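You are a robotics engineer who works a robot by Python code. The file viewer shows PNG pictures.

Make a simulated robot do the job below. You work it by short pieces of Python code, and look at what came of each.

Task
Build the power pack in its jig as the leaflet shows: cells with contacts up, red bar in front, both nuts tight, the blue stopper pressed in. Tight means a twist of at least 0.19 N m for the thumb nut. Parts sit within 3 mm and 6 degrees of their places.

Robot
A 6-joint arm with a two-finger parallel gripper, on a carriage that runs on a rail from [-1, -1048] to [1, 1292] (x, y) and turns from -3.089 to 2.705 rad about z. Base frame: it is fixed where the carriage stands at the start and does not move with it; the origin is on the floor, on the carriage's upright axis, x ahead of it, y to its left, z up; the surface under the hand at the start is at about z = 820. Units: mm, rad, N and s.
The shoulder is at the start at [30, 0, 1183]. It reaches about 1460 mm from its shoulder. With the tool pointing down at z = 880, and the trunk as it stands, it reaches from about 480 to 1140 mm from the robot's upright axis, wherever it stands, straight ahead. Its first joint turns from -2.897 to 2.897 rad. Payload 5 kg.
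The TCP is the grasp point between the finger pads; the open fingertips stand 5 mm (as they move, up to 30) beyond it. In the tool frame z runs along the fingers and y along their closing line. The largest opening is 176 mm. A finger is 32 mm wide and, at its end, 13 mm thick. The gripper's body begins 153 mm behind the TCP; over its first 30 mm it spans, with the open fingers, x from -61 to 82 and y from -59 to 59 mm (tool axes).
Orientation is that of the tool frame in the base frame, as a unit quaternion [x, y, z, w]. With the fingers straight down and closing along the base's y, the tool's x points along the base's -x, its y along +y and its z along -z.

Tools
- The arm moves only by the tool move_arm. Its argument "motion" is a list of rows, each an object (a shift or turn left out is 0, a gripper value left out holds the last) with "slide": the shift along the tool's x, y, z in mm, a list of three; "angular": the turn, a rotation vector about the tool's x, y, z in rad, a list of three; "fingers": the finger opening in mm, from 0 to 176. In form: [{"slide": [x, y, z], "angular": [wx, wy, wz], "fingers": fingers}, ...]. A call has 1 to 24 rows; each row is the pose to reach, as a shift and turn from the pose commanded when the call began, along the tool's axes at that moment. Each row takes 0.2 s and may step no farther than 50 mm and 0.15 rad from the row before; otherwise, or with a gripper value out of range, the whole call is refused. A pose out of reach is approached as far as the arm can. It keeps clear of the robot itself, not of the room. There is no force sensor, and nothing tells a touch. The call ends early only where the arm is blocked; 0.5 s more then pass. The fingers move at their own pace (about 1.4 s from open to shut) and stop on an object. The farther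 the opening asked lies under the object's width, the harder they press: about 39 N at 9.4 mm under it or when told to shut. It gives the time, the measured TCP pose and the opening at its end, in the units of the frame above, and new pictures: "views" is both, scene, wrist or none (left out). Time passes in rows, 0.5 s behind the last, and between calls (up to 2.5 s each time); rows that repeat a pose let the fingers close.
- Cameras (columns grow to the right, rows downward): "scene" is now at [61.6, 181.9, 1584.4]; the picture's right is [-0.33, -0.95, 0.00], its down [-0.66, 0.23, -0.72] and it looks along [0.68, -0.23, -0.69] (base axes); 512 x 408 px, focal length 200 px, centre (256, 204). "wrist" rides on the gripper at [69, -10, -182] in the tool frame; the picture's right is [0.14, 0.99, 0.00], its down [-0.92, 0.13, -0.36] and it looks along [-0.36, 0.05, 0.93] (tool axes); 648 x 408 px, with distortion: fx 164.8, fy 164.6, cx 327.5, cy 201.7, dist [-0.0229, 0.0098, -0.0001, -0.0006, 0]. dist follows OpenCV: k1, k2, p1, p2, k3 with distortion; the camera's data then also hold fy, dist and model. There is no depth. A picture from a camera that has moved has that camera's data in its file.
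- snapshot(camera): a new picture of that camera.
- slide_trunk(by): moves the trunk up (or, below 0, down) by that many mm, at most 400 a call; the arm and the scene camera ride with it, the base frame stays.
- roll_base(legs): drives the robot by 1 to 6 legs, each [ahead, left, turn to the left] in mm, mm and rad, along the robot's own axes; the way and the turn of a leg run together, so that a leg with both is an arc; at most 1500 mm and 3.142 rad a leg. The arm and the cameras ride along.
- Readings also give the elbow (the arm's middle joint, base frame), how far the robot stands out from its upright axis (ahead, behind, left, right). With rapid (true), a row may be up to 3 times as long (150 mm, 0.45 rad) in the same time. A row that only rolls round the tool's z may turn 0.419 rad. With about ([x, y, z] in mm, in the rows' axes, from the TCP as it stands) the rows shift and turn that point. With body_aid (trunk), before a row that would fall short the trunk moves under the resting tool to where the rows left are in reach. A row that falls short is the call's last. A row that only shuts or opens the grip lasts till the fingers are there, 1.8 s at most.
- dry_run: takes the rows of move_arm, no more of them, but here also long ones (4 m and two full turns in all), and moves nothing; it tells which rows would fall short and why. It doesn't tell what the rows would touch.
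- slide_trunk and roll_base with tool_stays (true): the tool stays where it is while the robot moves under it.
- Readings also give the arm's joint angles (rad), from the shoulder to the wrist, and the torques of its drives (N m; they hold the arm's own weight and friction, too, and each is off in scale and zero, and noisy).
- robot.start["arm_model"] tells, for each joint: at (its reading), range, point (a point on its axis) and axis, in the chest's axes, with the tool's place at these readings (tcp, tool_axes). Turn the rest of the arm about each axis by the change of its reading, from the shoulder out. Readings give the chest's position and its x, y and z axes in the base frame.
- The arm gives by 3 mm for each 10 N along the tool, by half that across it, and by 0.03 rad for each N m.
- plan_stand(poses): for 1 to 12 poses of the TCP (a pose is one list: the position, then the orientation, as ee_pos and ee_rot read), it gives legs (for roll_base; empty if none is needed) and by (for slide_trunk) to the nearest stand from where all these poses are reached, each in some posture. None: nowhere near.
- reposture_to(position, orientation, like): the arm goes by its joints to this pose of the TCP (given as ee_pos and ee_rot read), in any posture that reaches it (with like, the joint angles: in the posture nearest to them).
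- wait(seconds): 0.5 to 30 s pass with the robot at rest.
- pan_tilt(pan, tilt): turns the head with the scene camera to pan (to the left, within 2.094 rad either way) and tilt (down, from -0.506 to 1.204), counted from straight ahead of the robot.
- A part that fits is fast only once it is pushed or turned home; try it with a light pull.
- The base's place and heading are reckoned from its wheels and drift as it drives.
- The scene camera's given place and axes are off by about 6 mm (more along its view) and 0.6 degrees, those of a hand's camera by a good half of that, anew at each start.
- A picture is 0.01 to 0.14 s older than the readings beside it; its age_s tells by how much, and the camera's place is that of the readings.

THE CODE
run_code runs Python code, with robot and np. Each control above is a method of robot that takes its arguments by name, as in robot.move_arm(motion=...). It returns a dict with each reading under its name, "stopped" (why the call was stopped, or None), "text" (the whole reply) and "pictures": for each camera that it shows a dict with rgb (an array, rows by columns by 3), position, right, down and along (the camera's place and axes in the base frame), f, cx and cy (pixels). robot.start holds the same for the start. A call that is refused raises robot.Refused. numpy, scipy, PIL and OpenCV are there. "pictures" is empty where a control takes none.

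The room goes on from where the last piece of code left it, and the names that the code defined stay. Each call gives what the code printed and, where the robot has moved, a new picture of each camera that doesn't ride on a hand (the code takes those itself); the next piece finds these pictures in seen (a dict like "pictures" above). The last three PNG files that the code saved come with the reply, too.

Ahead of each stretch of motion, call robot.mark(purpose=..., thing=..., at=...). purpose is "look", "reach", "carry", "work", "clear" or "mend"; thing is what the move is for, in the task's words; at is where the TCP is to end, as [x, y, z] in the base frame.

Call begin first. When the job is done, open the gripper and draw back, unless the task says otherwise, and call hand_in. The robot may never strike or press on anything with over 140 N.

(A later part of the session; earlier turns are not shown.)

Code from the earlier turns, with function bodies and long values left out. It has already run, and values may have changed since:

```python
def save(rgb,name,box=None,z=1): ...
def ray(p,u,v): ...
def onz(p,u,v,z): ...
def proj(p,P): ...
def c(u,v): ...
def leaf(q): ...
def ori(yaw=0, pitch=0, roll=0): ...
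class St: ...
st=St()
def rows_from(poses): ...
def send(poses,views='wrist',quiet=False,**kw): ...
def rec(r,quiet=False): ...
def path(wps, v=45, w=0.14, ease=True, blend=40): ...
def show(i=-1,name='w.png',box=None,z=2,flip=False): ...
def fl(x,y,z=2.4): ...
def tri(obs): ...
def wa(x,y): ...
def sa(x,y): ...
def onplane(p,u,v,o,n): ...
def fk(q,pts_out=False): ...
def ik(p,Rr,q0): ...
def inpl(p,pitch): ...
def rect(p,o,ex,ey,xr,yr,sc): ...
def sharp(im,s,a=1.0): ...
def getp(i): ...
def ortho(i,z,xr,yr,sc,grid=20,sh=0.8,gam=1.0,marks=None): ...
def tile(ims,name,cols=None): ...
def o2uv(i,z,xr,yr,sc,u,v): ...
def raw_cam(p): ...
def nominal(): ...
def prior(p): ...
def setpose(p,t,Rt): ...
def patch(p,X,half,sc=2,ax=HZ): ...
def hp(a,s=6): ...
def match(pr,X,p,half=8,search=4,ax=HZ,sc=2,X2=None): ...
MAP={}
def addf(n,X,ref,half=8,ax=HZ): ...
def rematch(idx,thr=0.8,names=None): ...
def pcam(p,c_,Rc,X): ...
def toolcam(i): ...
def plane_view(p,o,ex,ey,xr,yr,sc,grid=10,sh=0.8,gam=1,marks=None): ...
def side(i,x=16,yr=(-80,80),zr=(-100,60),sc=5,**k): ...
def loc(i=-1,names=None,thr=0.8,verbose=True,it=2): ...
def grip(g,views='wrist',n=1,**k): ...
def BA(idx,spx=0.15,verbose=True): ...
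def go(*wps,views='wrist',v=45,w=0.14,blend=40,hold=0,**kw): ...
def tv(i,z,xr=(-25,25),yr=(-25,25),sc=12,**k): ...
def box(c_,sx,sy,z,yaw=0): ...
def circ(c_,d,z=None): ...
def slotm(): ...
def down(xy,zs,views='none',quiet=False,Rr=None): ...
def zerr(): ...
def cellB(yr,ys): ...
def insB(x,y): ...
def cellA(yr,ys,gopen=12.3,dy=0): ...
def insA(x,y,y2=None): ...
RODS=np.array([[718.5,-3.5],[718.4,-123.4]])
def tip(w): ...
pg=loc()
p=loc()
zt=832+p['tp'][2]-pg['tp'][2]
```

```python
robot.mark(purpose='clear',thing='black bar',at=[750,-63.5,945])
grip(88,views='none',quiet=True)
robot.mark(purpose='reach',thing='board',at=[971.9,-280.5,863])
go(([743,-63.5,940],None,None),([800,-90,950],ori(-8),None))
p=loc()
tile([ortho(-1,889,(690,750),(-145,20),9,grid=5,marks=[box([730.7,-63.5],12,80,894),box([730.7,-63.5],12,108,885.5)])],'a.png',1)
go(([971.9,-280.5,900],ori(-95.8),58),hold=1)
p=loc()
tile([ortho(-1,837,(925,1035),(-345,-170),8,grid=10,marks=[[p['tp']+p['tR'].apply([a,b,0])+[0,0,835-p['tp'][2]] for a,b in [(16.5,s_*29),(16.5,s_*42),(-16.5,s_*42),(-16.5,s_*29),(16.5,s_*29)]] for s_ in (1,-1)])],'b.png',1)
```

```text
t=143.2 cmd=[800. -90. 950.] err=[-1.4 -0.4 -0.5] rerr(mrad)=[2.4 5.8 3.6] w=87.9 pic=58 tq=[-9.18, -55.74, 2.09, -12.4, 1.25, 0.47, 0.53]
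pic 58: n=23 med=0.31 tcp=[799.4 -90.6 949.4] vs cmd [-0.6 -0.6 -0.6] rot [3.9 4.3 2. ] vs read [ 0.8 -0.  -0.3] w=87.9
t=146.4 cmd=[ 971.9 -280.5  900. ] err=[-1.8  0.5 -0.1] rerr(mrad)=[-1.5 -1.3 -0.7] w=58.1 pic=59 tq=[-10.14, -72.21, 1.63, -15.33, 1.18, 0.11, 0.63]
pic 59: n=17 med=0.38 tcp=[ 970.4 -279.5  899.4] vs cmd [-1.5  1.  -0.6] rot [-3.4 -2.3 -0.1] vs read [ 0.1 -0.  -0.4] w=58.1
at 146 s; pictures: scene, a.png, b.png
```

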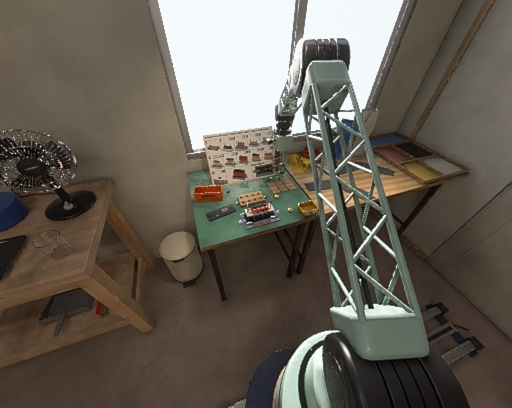

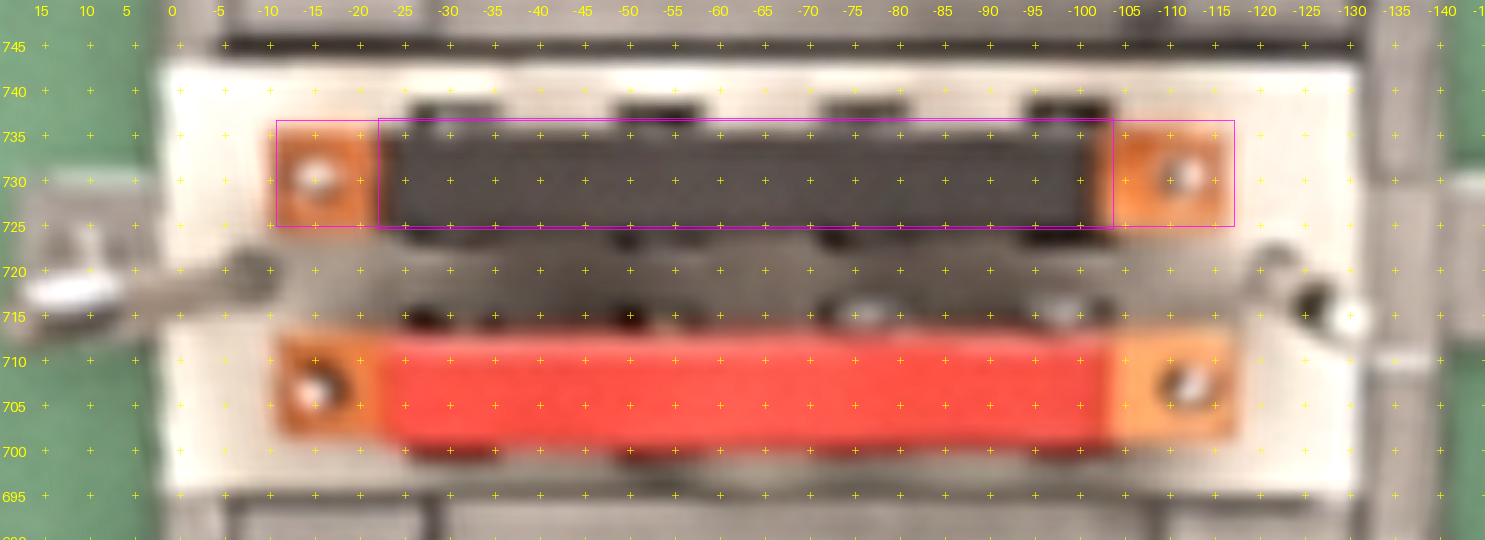

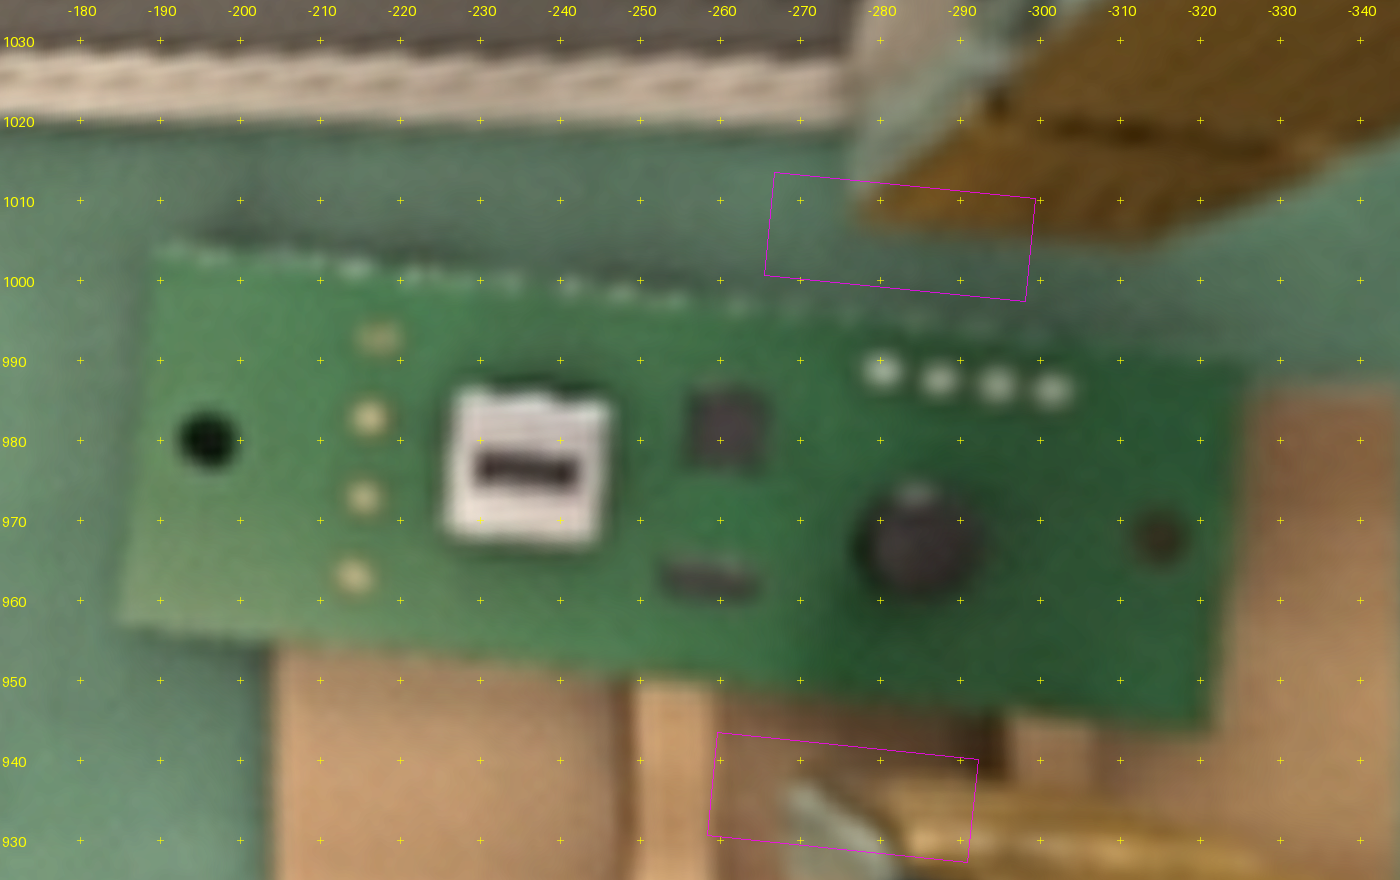

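```python
go(([972.3,-282.3,880],ori(-95.9),None),([972.3,-282.3,861.5],None,None),v=16,blend=8)
p=loc()
if abs(zerr())<2.5:
    grip(40,quiet=True); print('held',st.r['width']); pg=loc()
tile([ortho(-1,837,(925,1035),(-345,-170),8,grid=10)],'b.png',1)
```

```text
t=147.6 cmd=[ 972.3 -282.3  861.5] err=[ 0.1 -1.2  0.7] rerr(mrad)=[-2.8  0.1  1.1] w=58.1 pic=60 tq=[-9.3, -71.62, 1.94, -16.43, 1.21, 0.12, 0.57]
pic 60: n=14 med=0.34 tcp=[ 971.2 -281.9  861.1] vs cmd [-1.1  0.4 -0.4] rot [-2.8 -0.2  3. ] vs read [-0.7  0.1 -0.8] w=58.1
held 48.3
pic 61: n=14 med=0.24 tcp=[ 971.4 -281.8  860.8] vs cmd [-0.9  0.5 -0.7] rot [-3.6 -1.9  3.3] vs read [-0.6  0.1 -1. ] w=48.3
at 148 s; pictures: scene, b.png
```

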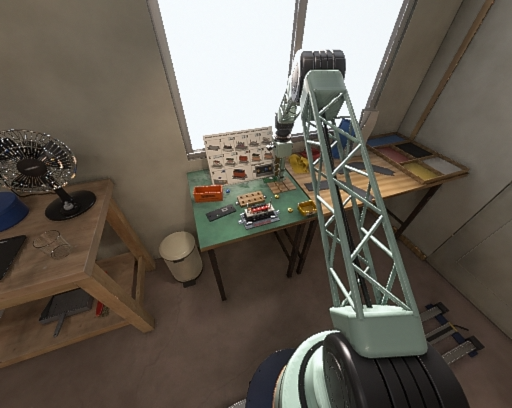

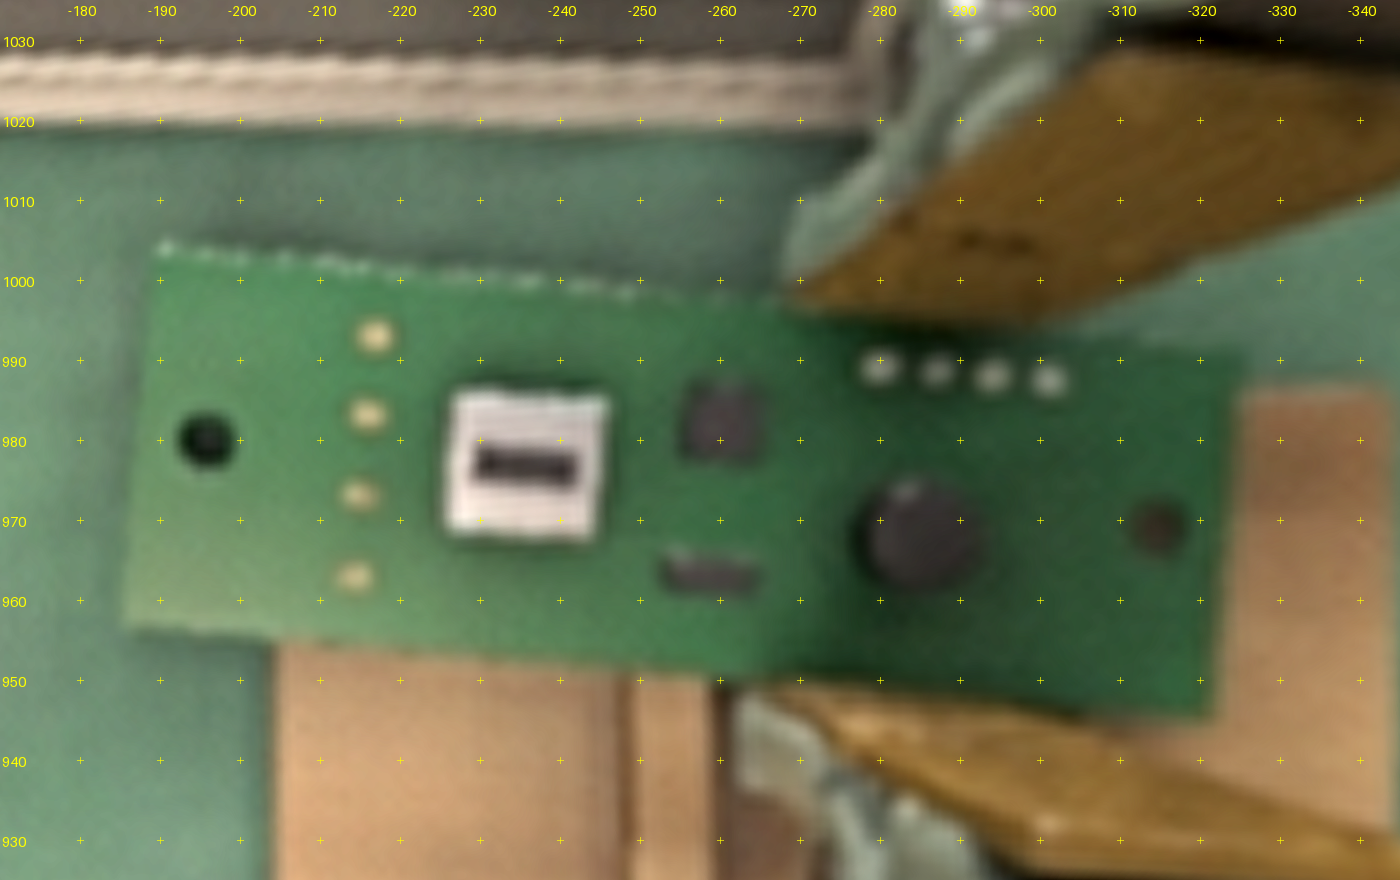

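```python
for n in ('pcbL','pcbR','sock','pcbchip','pcbdots'): MAP[n]['until']=60
robot.mark(purpose='carry',thing='board',at=[718.4,-37,921])
go(([971,-282,905],None,None),([900,-205,985],ori(-45),None),([800,-115,985],ori(30),None),([718.2,-37,983],ori(89.8),None),([718.2,-37,969],None,None),blend=22,v=42,w=.148,hold=2)
p=loc(); zt=836+p['tp'][2]-pg['tp'][2]; print(zt)
tile([ortho(-1,zt,(685,750),(-145,20),9,grid=5,marks=[circ([*r_,zt],8) for r_ in RODS])],'a.png')
```

```text
t=154.2 cmd=[718.2 -37.  969. ] err=[-1.2 -0.2 -0.3] rerr(mrad)=[-0.  -2.8 -2.2] w=48.3 pic=62 tq=[-9.28, -48.89, 1.89, -11.17, 1.24, 0.27, 0.62]
pic 62: n=26 med=0.12 tcp=[717.5 -37.3 968.2] vs cmd [-0.7 -0.3 -0.8] rot [ 0.7 -4.7 -2. ] vs read [0.3 0.4 0.1] w=48.3
943.3741108000886
at 154 s; pictures: scene, a.png
```

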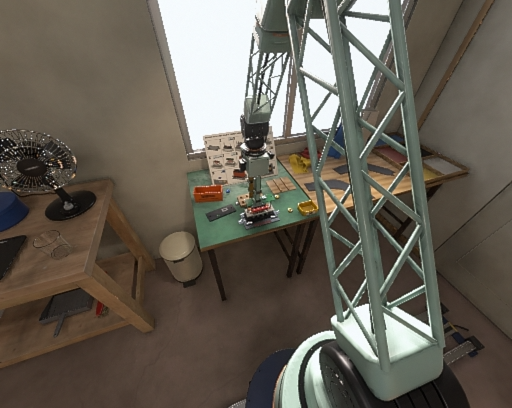

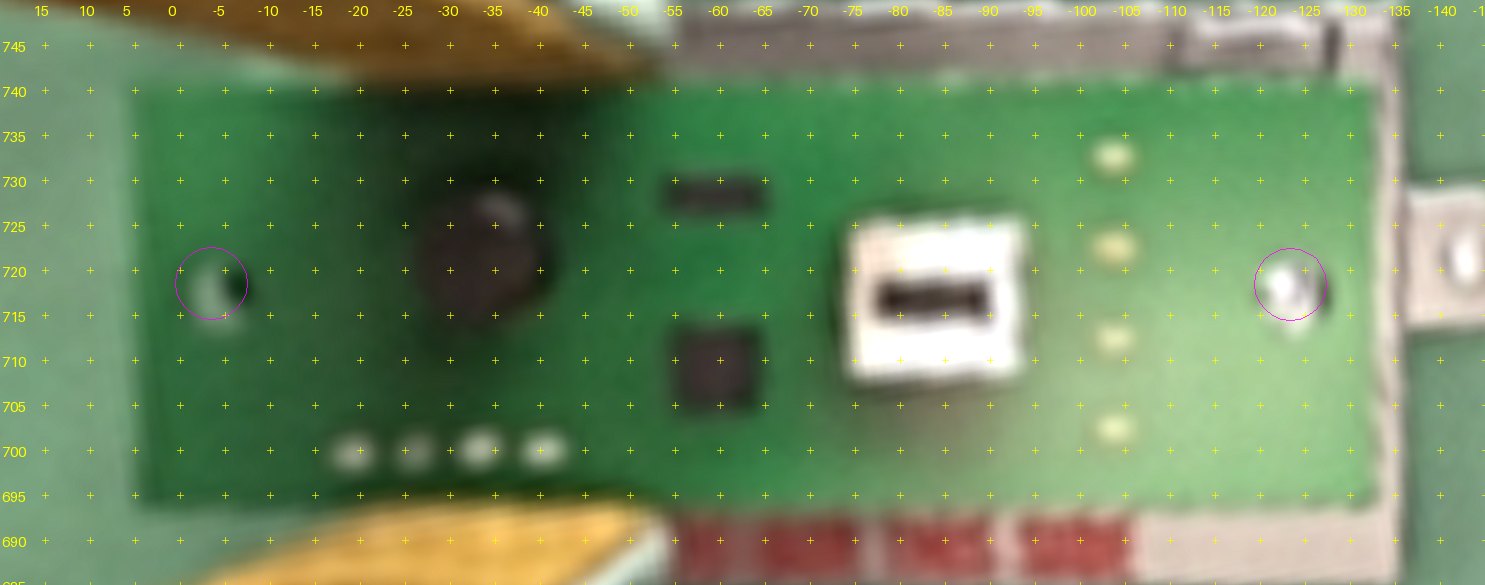

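```python
down((718.6,-36.3),(968,966,963.5,961,958.5,957.5))
if zerr()<2.5:
    go(([718.0,-36.6,926],None,None),v=16,views='none',quiet=True)
    down((718.0,-36.6),(923,921,919.5,919.5),'wrist')
    p=loc(); zt=836+p['tp'][2]-pg['tp'][2]; print(zt)
    tile([ortho(-1,zt,(685,750),(-145,20),9,grid=5,marks=[circ([*r_,zt],8) for r_ in RODS])],'a.png')
```

```text
t=155.8 cmd=[718.6 -36.3 957.5] err=[ 0.3 -0.3 -2.1] rerr(mrad)=[-0.  -2.8 -2.2] w=48.3 pic=None tq=[-8.71, -50.53, 1.84, -11.52, 1.14, 0.11, 0.6]
t=157.8 cmd=[718.  -36.6 919.5] err=[-1.  -0.5  1.1] rerr(mrad)=[-2.8 -2.8 -2.2] w=48.3 pic=63 tq=[-8.39, -46.67, 1.27, -9.15, 1.15, 0.03, 0.72]
pic 63: n=27 med=0.08 tcp=[718.5 -36.3 921.2] vs cmd [0.5 0.3 1.7] rot [-0.9 -4.  -2. ] vs read [ 0.6 -0.1  0.3] w=48.3
896.322489890063
at 158 s; pictures: scene, a.png
```

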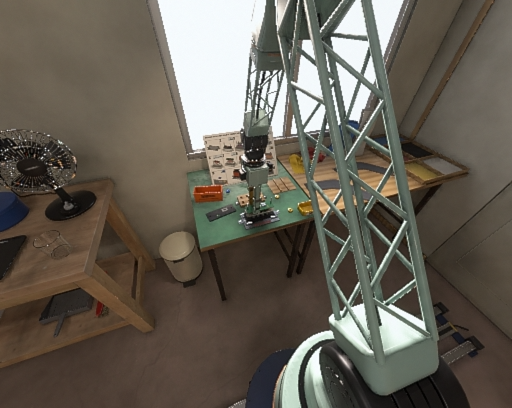

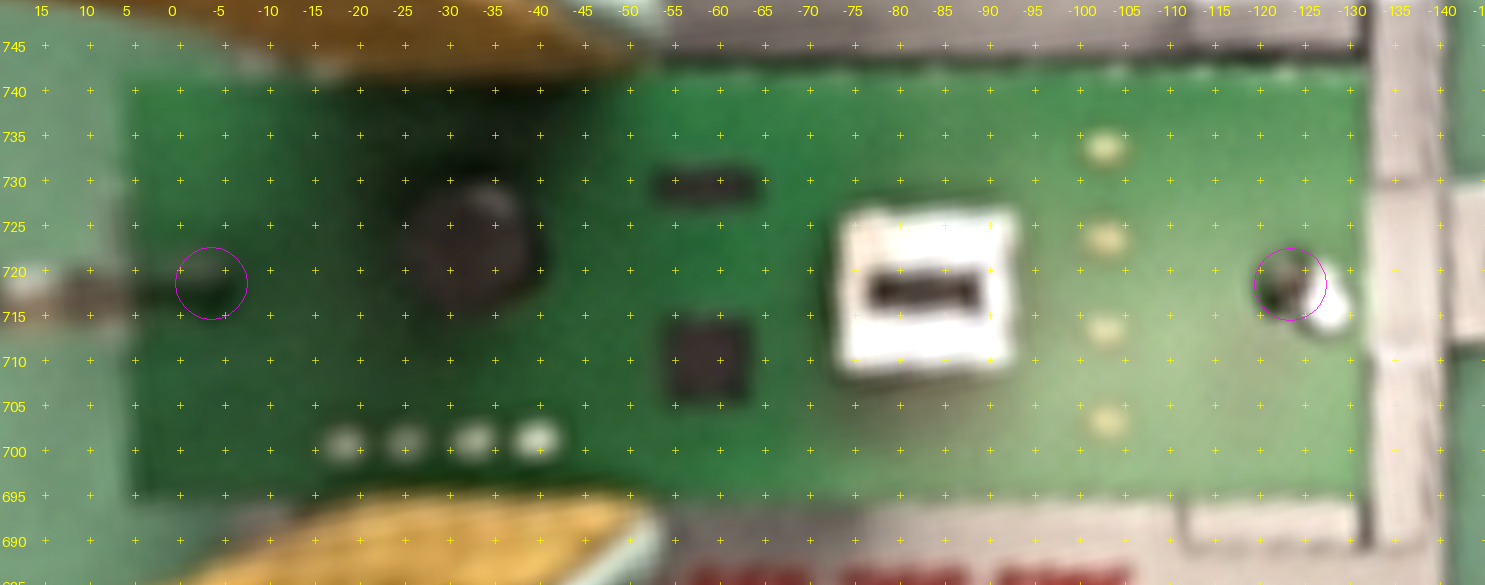

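```python
tile([ortho(i,885,(880,1020),(50,260),3.6,grid=10) for i in (3,5,6,37)],'a.png',2)
tile([ortho(i,820.5,(880,1020),(50,260),3.6,grid=10) for i in (3,5,6,37)],'b.png',2)
tile([ortho(i,829,(755,860),(25,210),4.1,grid=10,gam=.7) for i in (3,4,6,37)],'c.png',2)
```

```text
at 158 s; pictures: a.png, b.png, c.png
```

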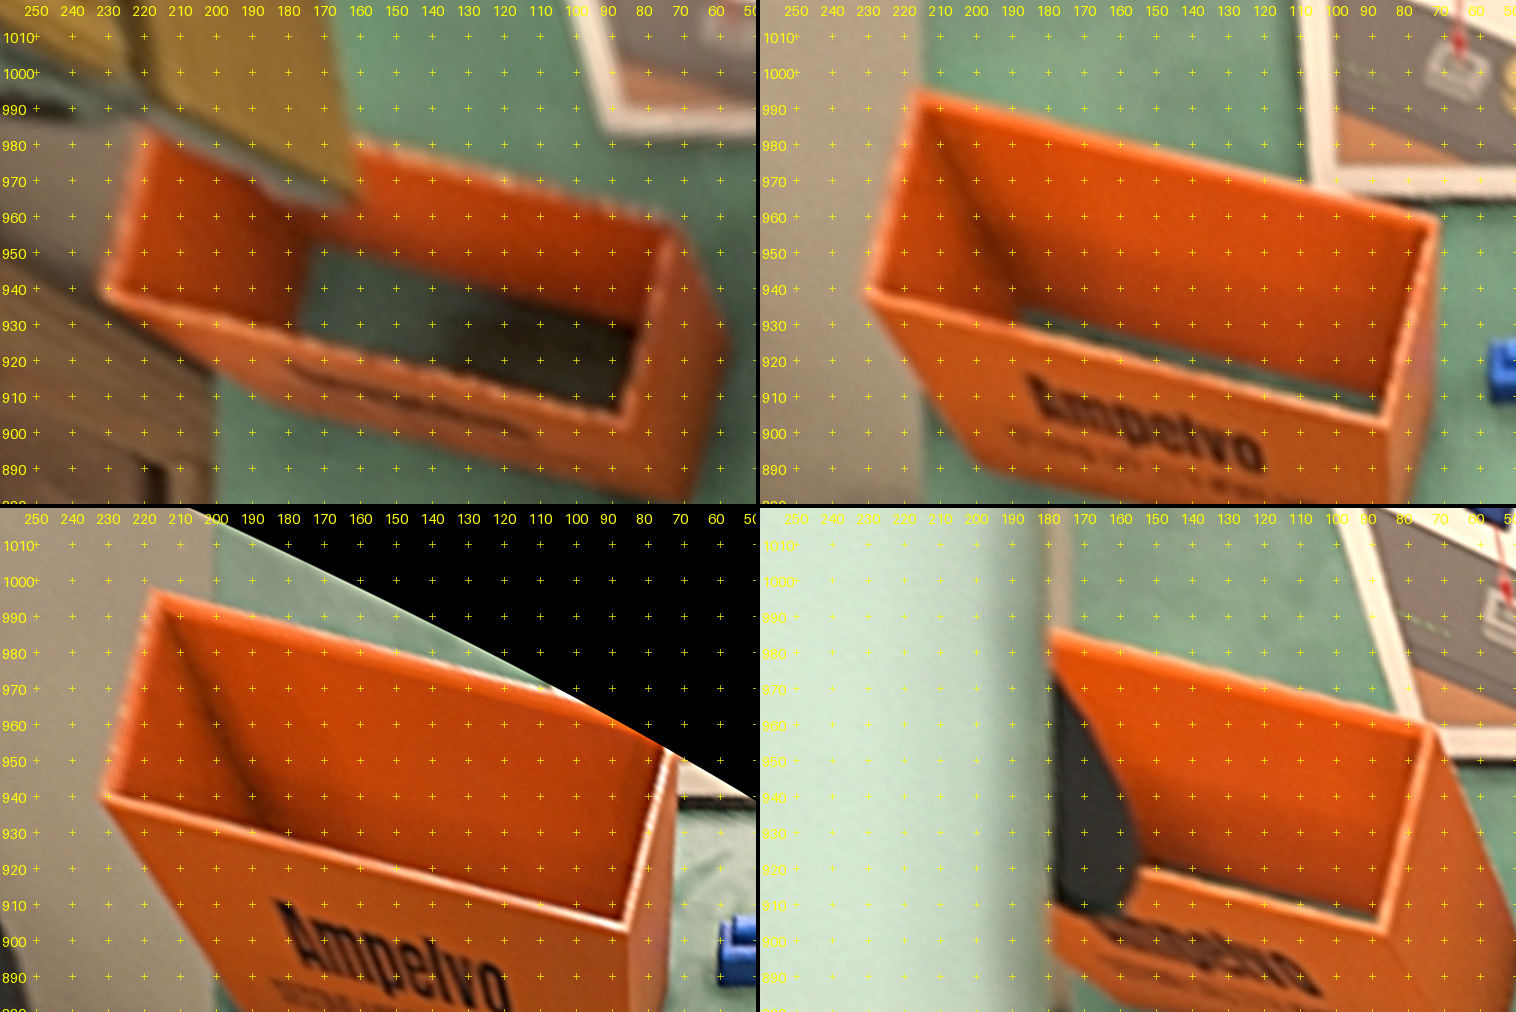

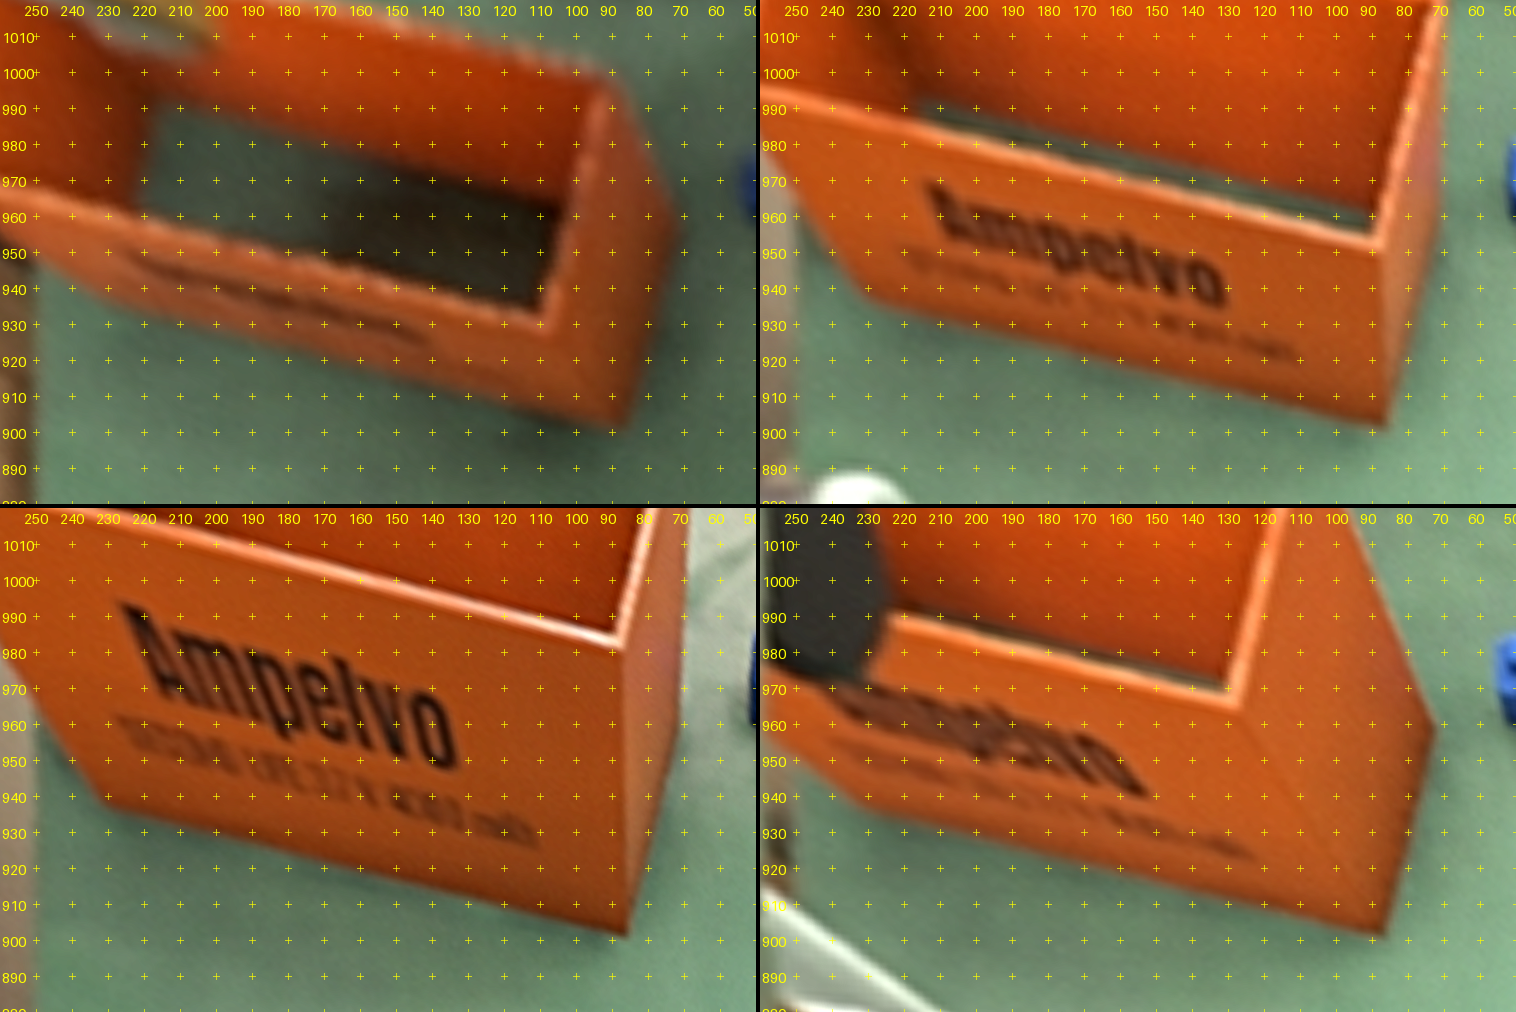

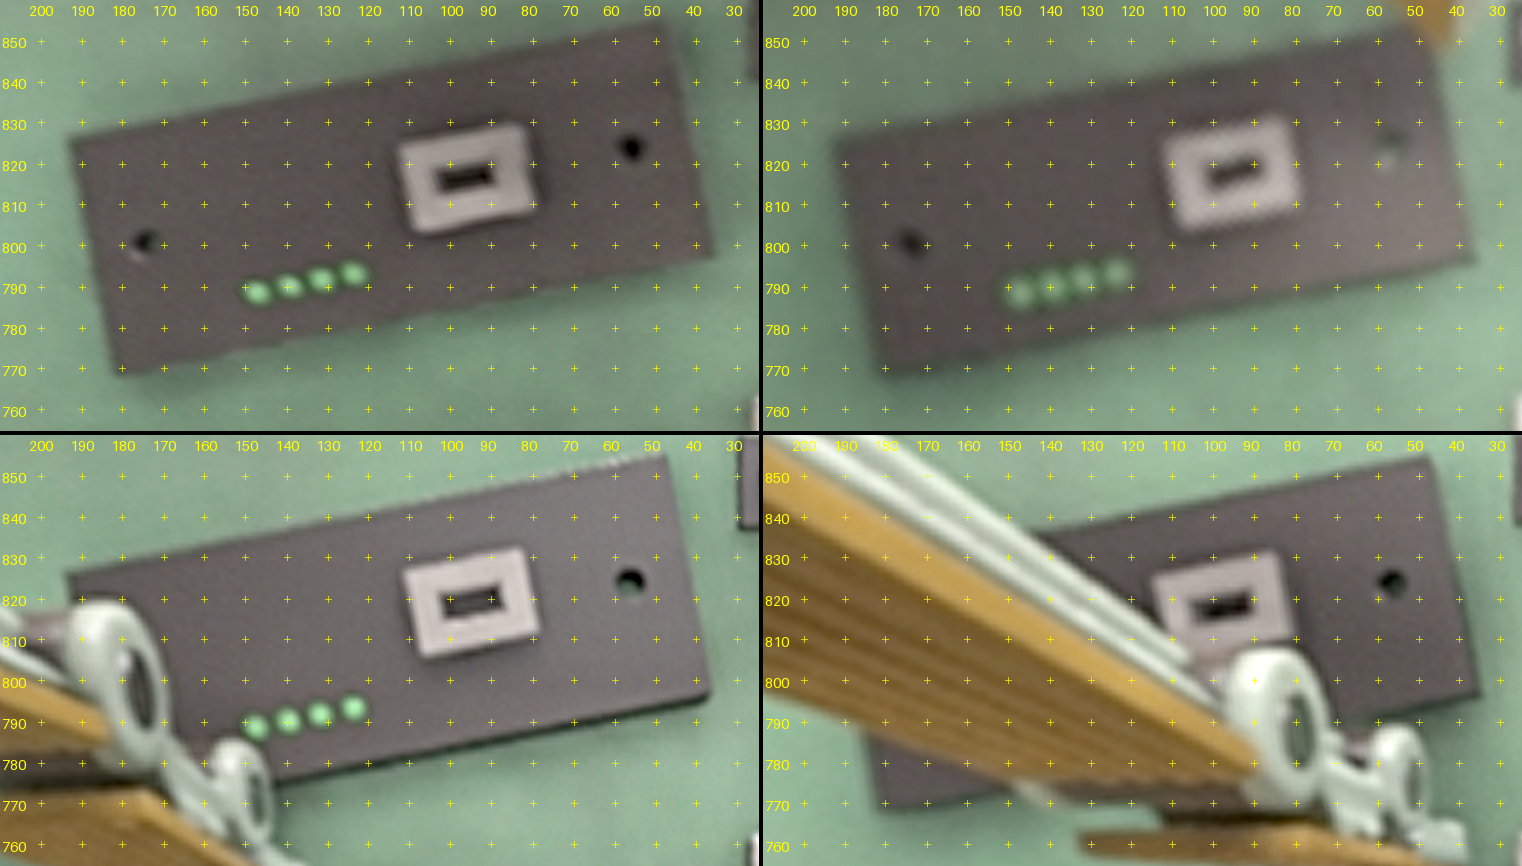

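```python
robot.mark(purpose='clear',thing='board',at=[718,-36.6,975])
grip(60,views='none',quiet=True)
robot.mark(purpose='reach',thing='sleeve',at=[948.4,151.5,890])
go(([718,-36.6,982],None,None),([850,70,975],ori(82),80),([949,151.5,935],ori(75.9),None),([949,151.5,889],None,None),blend=16,v=45)
p=loc()
tile([ortho(-1,885.3,(885,1015),(55,250),7,grid=10,marks=[box([948.4,151.5],60,150,885.3,-14.1)])],'b.png',1)
```

```text
t=161.3 cmd=[949.  151.5 889. ] err=[-0.6  0.6  1.5] rerr(mrad)=[-2.5  3.2  0.7] w=79.9 pic=64 tq=[-7.68, -66.61, 1.19, -15.42, 1.28, 0.35, 0.51]
pic 64: n=11 med=0.21 tcp=[948.8 152.4 890.1] vs cmd [-0.2  0.9  1.1] rot [-2.5  2.   0.6] vs read [-0.1  0.2 -0.2] w=79.9
at 161 s; pictures: scene, b.png
```

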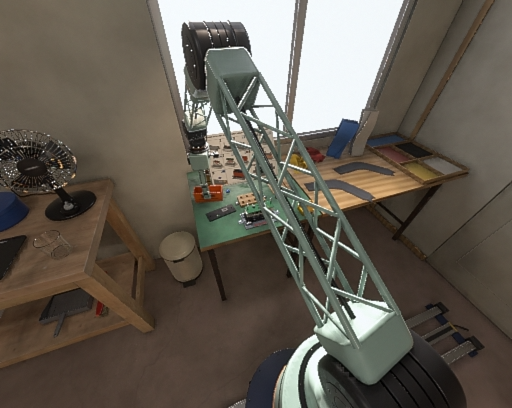

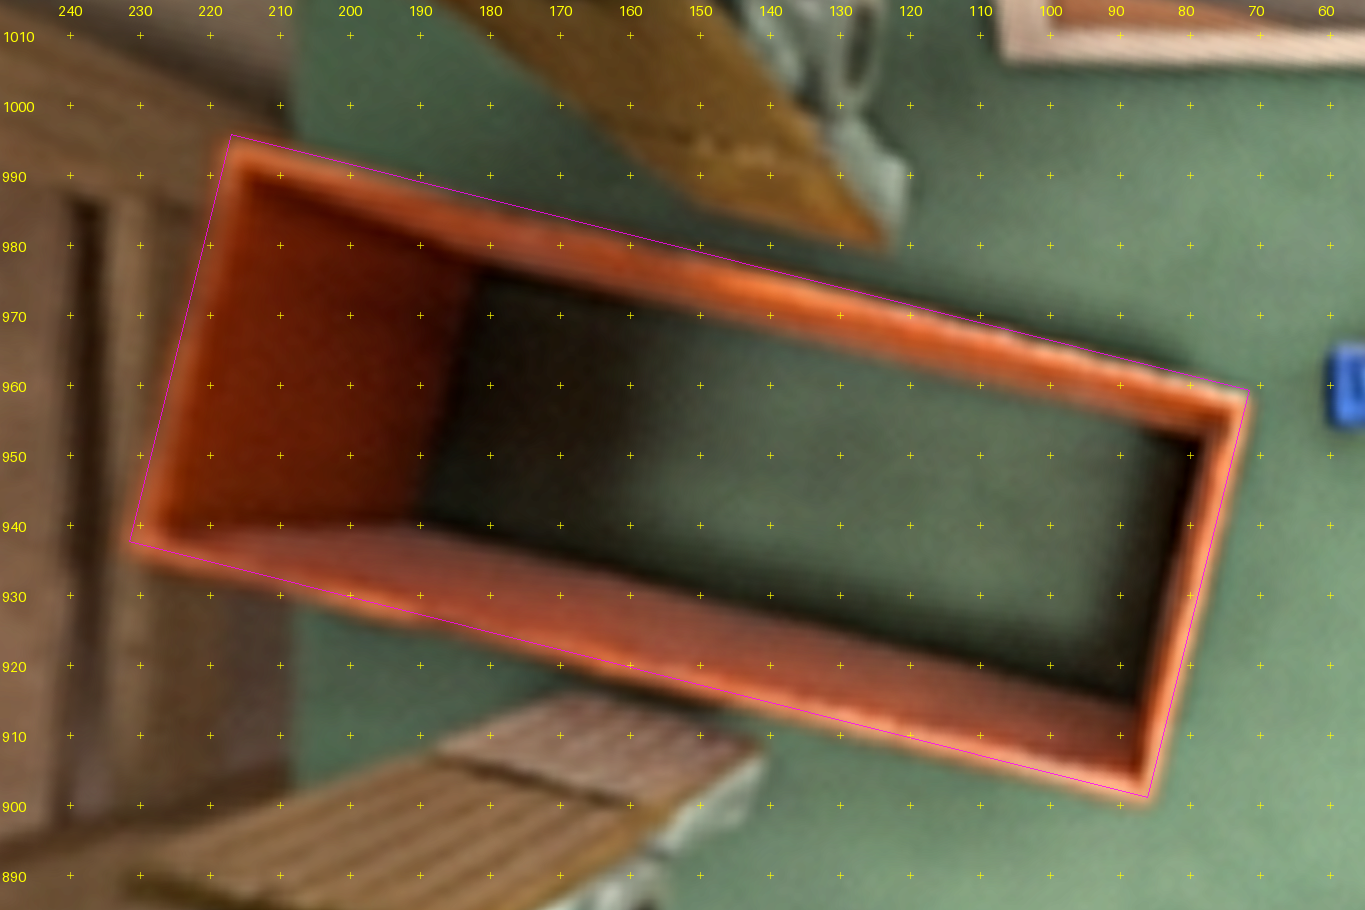

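```python
grip(52,quiet=True); print('held',st.r['width']); pg=loc()
robot.mark(purpose='carry',thing='sleeve',at=[718.4,-63.4,915])
go(([949,151.5,960],None,None),([860,70,1025],ori(83),None),([718.2,-63.2,1025],ori(90),None),([718.2,-63.2,972],None,None),blend=20,v=42,hold=2)
p=loc(); zt=885.3+p['tp'][2]-pg['tp'][2]; print(zt)
tile([ortho(-1,zt,(680,757),(-150,25),8,grid=5,marks=[box([718.4,-63.3],60,150,zt),box([718.4,-63.3],55,145,zt-65)]),ortho(-1,896.3,(680,757),(-150,25),8,grid=5,marks=[box([718.4,-63.3],48,138,896.3)],gam=.7)],'a.png',1)
```

```text
held 59.9
pic 65: n=11 med=0.23 tcp=[949.  152.1 889.9] vs cmd [0.  0.6 0.9] rot [-2.6 -0.1  0.2] vs read [-0.   0.2 -0. ] w=59.9
t=165.2 cmd=[718.2 -63.2 972. ] err=[ 0.3 -0.2 -0.5] rerr(mrad)=[ 0.   0.  -4.2] w=59.9 pic=66 tq=[-9.12, -50.06, 1.65, -11.09, 1.05, 0.2, 0.54]
pic 66: n=22 med=0.10 tcp=[719.  -63.2 971.1] vs cmd [ 0.8 -0.  -0.9] rot [-1.1 -0.4 -3.9] vs read [-0.5 -0.3 -0.3] w=59.9
966.4988794932731
at 165 s; pictures: scene, a.png
```

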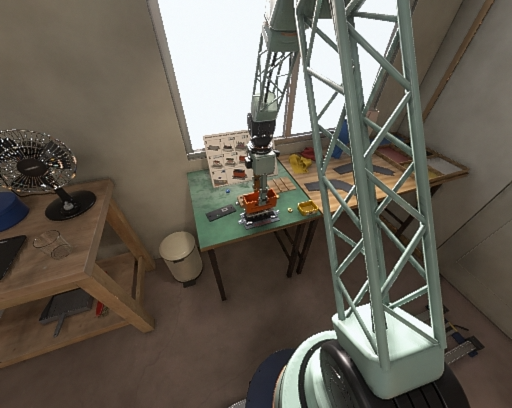

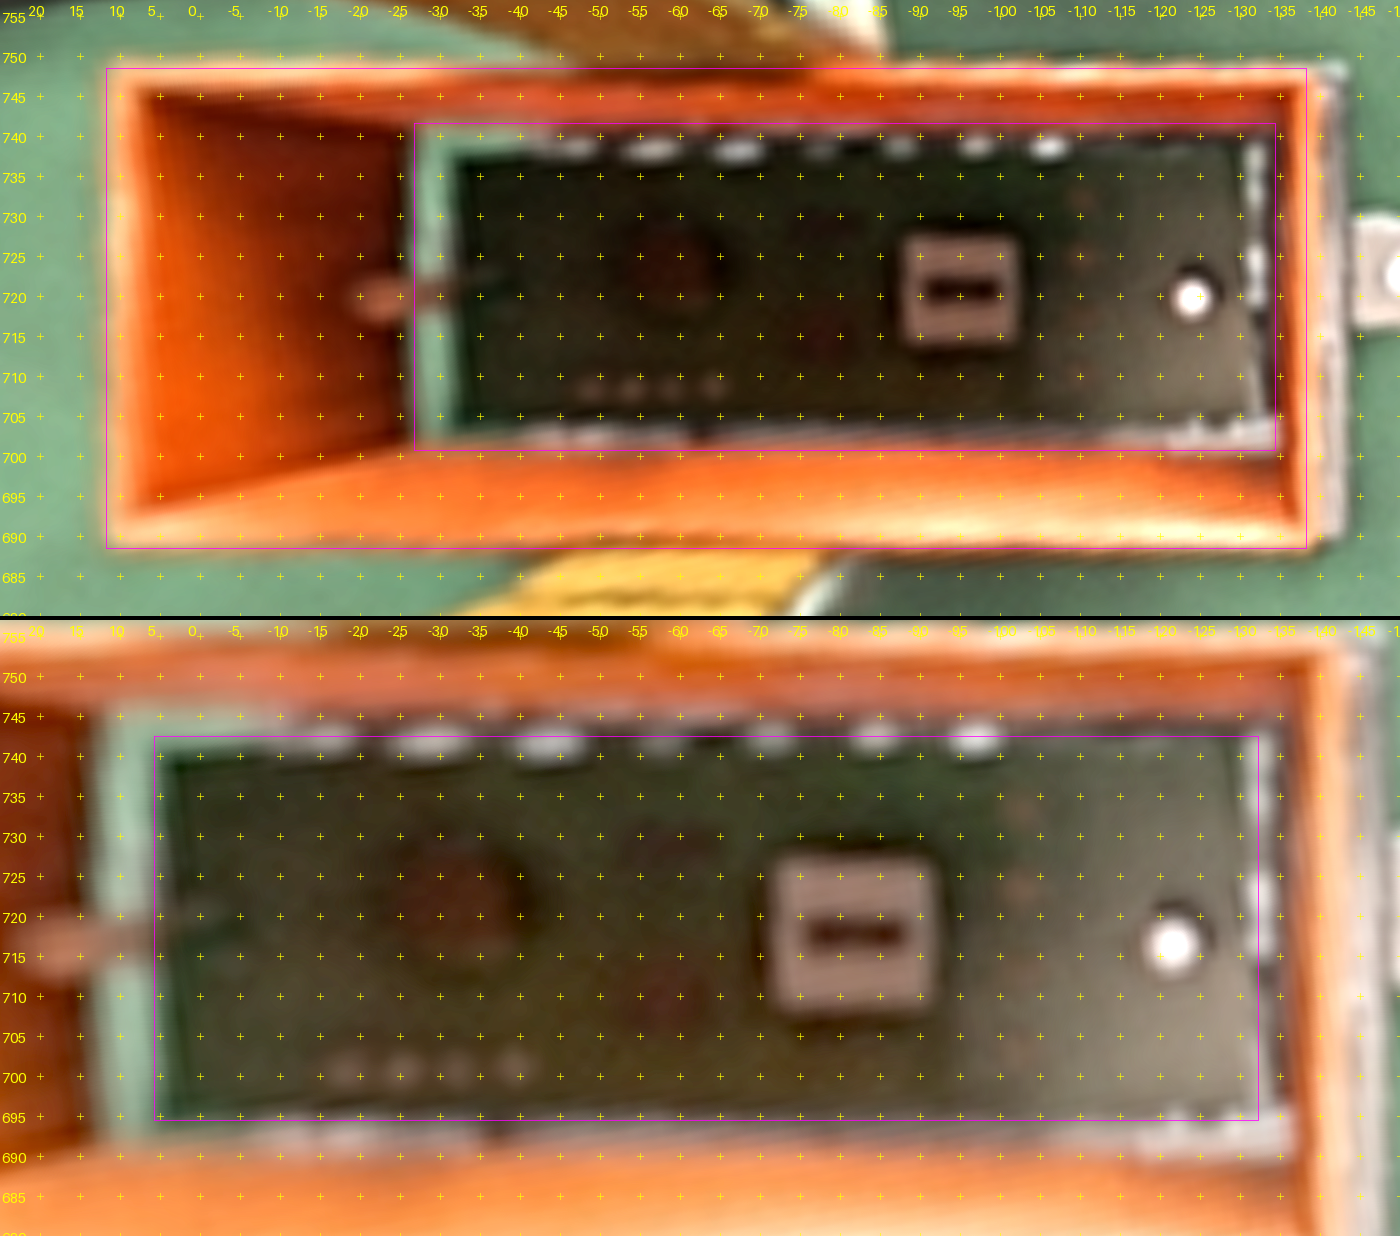

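```python
go(([717.9,-62.9,924],None,None),v=12,views='none')
if zerr()<2.5:
    down((717.9,-62.9),(922,920,918,916.5))
    if zerr()<2.0: down((717.9,-62.9),(915,913.5,912.5,912.5),'wrist')
    else: send([(st.p,st.R,None)])
    p=loc(); zt=885.3+p['tp'][2]-pg['tp'][2]; print(zt)
    tile([ortho(-1,zt,(680,757),(-150,25),8,grid=5,marks=[box([718.4,-63.1],60,150,zt)])],'a.png',1)
```

```text
t=166.7 cmd=[717.9 -62.9 924. ] err=[ 0.1 -0.9 -0.2] rerr(mrad)=[ 0.   0.  -4.2] w=59.9 pic=None tq=[-9.01, -51.67, 2.31, -10.07, 1.13, 0.09, 0.5]
t=167.7 cmd=[717.9 -62.9 916.5] err=[-0.9  0.5  0.6] rerr(mrad)=[ 1.4  1.4 -4.2] w=59.9 pic=None tq=[-9.68, -50.69, 2.0, -9.75, 1.29, 0.08, 0.58]
t=168.6 cmd=[717.9 -62.9 912.5] err=[0.  0.4 3.5] rerr(mrad)=[ 0.   0.  -4.2] w=59.9 pic=67 tq=[-9.46, -46.13, 1.58, -8.79, 1.58, 0.21, 0.28]
pic 67: n=21 med=0.08 tcp=[718.5 -62.7 915.3] vs cmd [0.6 0.2 2.8] rot [-0.9 -1.7 -3.4] vs read [ 0.5 -0.7 -0.2] w=59.9
910.6783285474905
at 169 s; pictures: scene, a.png
```

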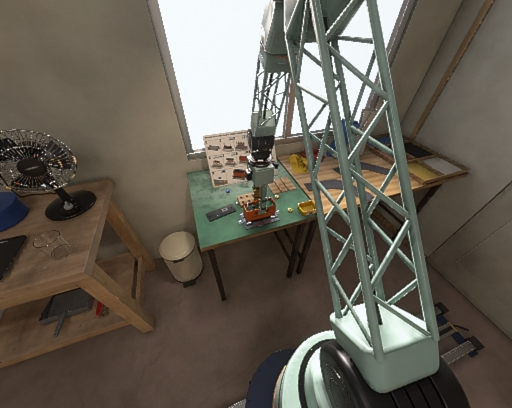

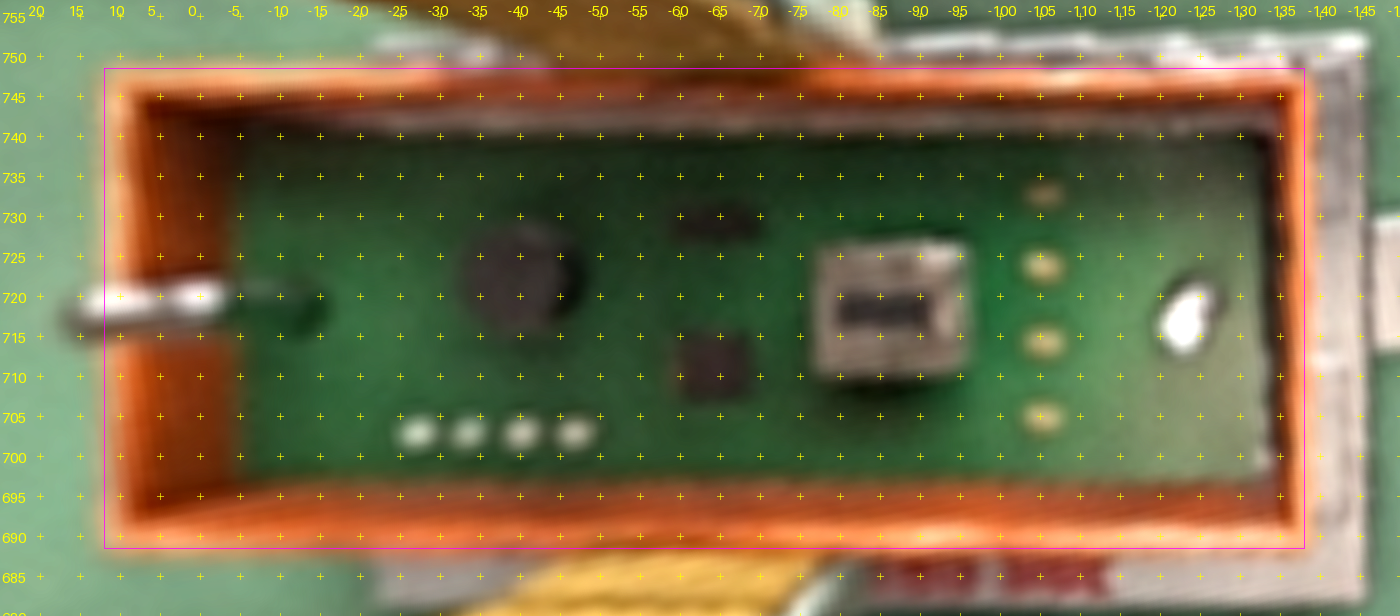

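```python
robot.mark(purpose='clear',thing='sleeve',at=[718,-63,980])
grip(76,views='none',quiet=True)
robot.mark(purpose='reach',thing='lid',at=[812.6,114.8,854.5])
go(([717.9,-62.9,985],None,None),([780,50,975],ori(97),None),([812.4,114.8,895],ori(101.15),None),blend=18,v=45,hold=1)
p=loc()
tile([ortho(-1,829.5,(755,870),(25,205),8,grid=10,gam=.7,marks=[box([812.6,114.8],60,150,829.5,11.15)])],'b.png',1)
u=np.array([np.cos(np.radians(11.15)),np.sin(np.radians(11.15)),0]); v_=np.array([-u[1],u[0],0]); LC=np.array([812.6,114.8,0])
tile([plane_view(st.pics[0],LC-75*v_,u,[0,0,-1],(-40,40),(-845,-810),10,gam=.6),plane_view(st.pics[36],LC-75*v_,u,[0,0,-1],(-40,40),(-845,-810),10,gam=.6),plane_view(st.pics[36],LC-30*u,-v_,[0,0,-1],(0,80),(-845,-810),10,gam=.6),plane_view(st.pics[64],LC+30*u,-v_,[0,0,-1],(0,80),(-845,-810),10,gam=.6)],'c.png',2)
```

```text
t=171.8 cmd=[812.4 114.8 895. ] err=[-0.6 -0.3 -0.5] rerr(mrad)=[1.3 1.5 2.3] w=75.9 pic=68 tq=[-9.0, -58.13, 2.2, -11.39, 1.12, 0.35, 0.63]
pic 68: n=11 med=0.14 tcp=[812.5 114.9 895.2] vs cmd [0.1 0.1 0.2] rot [1.3 1.1 2.6] vs read [0.1 0.5 0.6] w=75.9
at 172 s; pictures: scene, b.png, c.png
```

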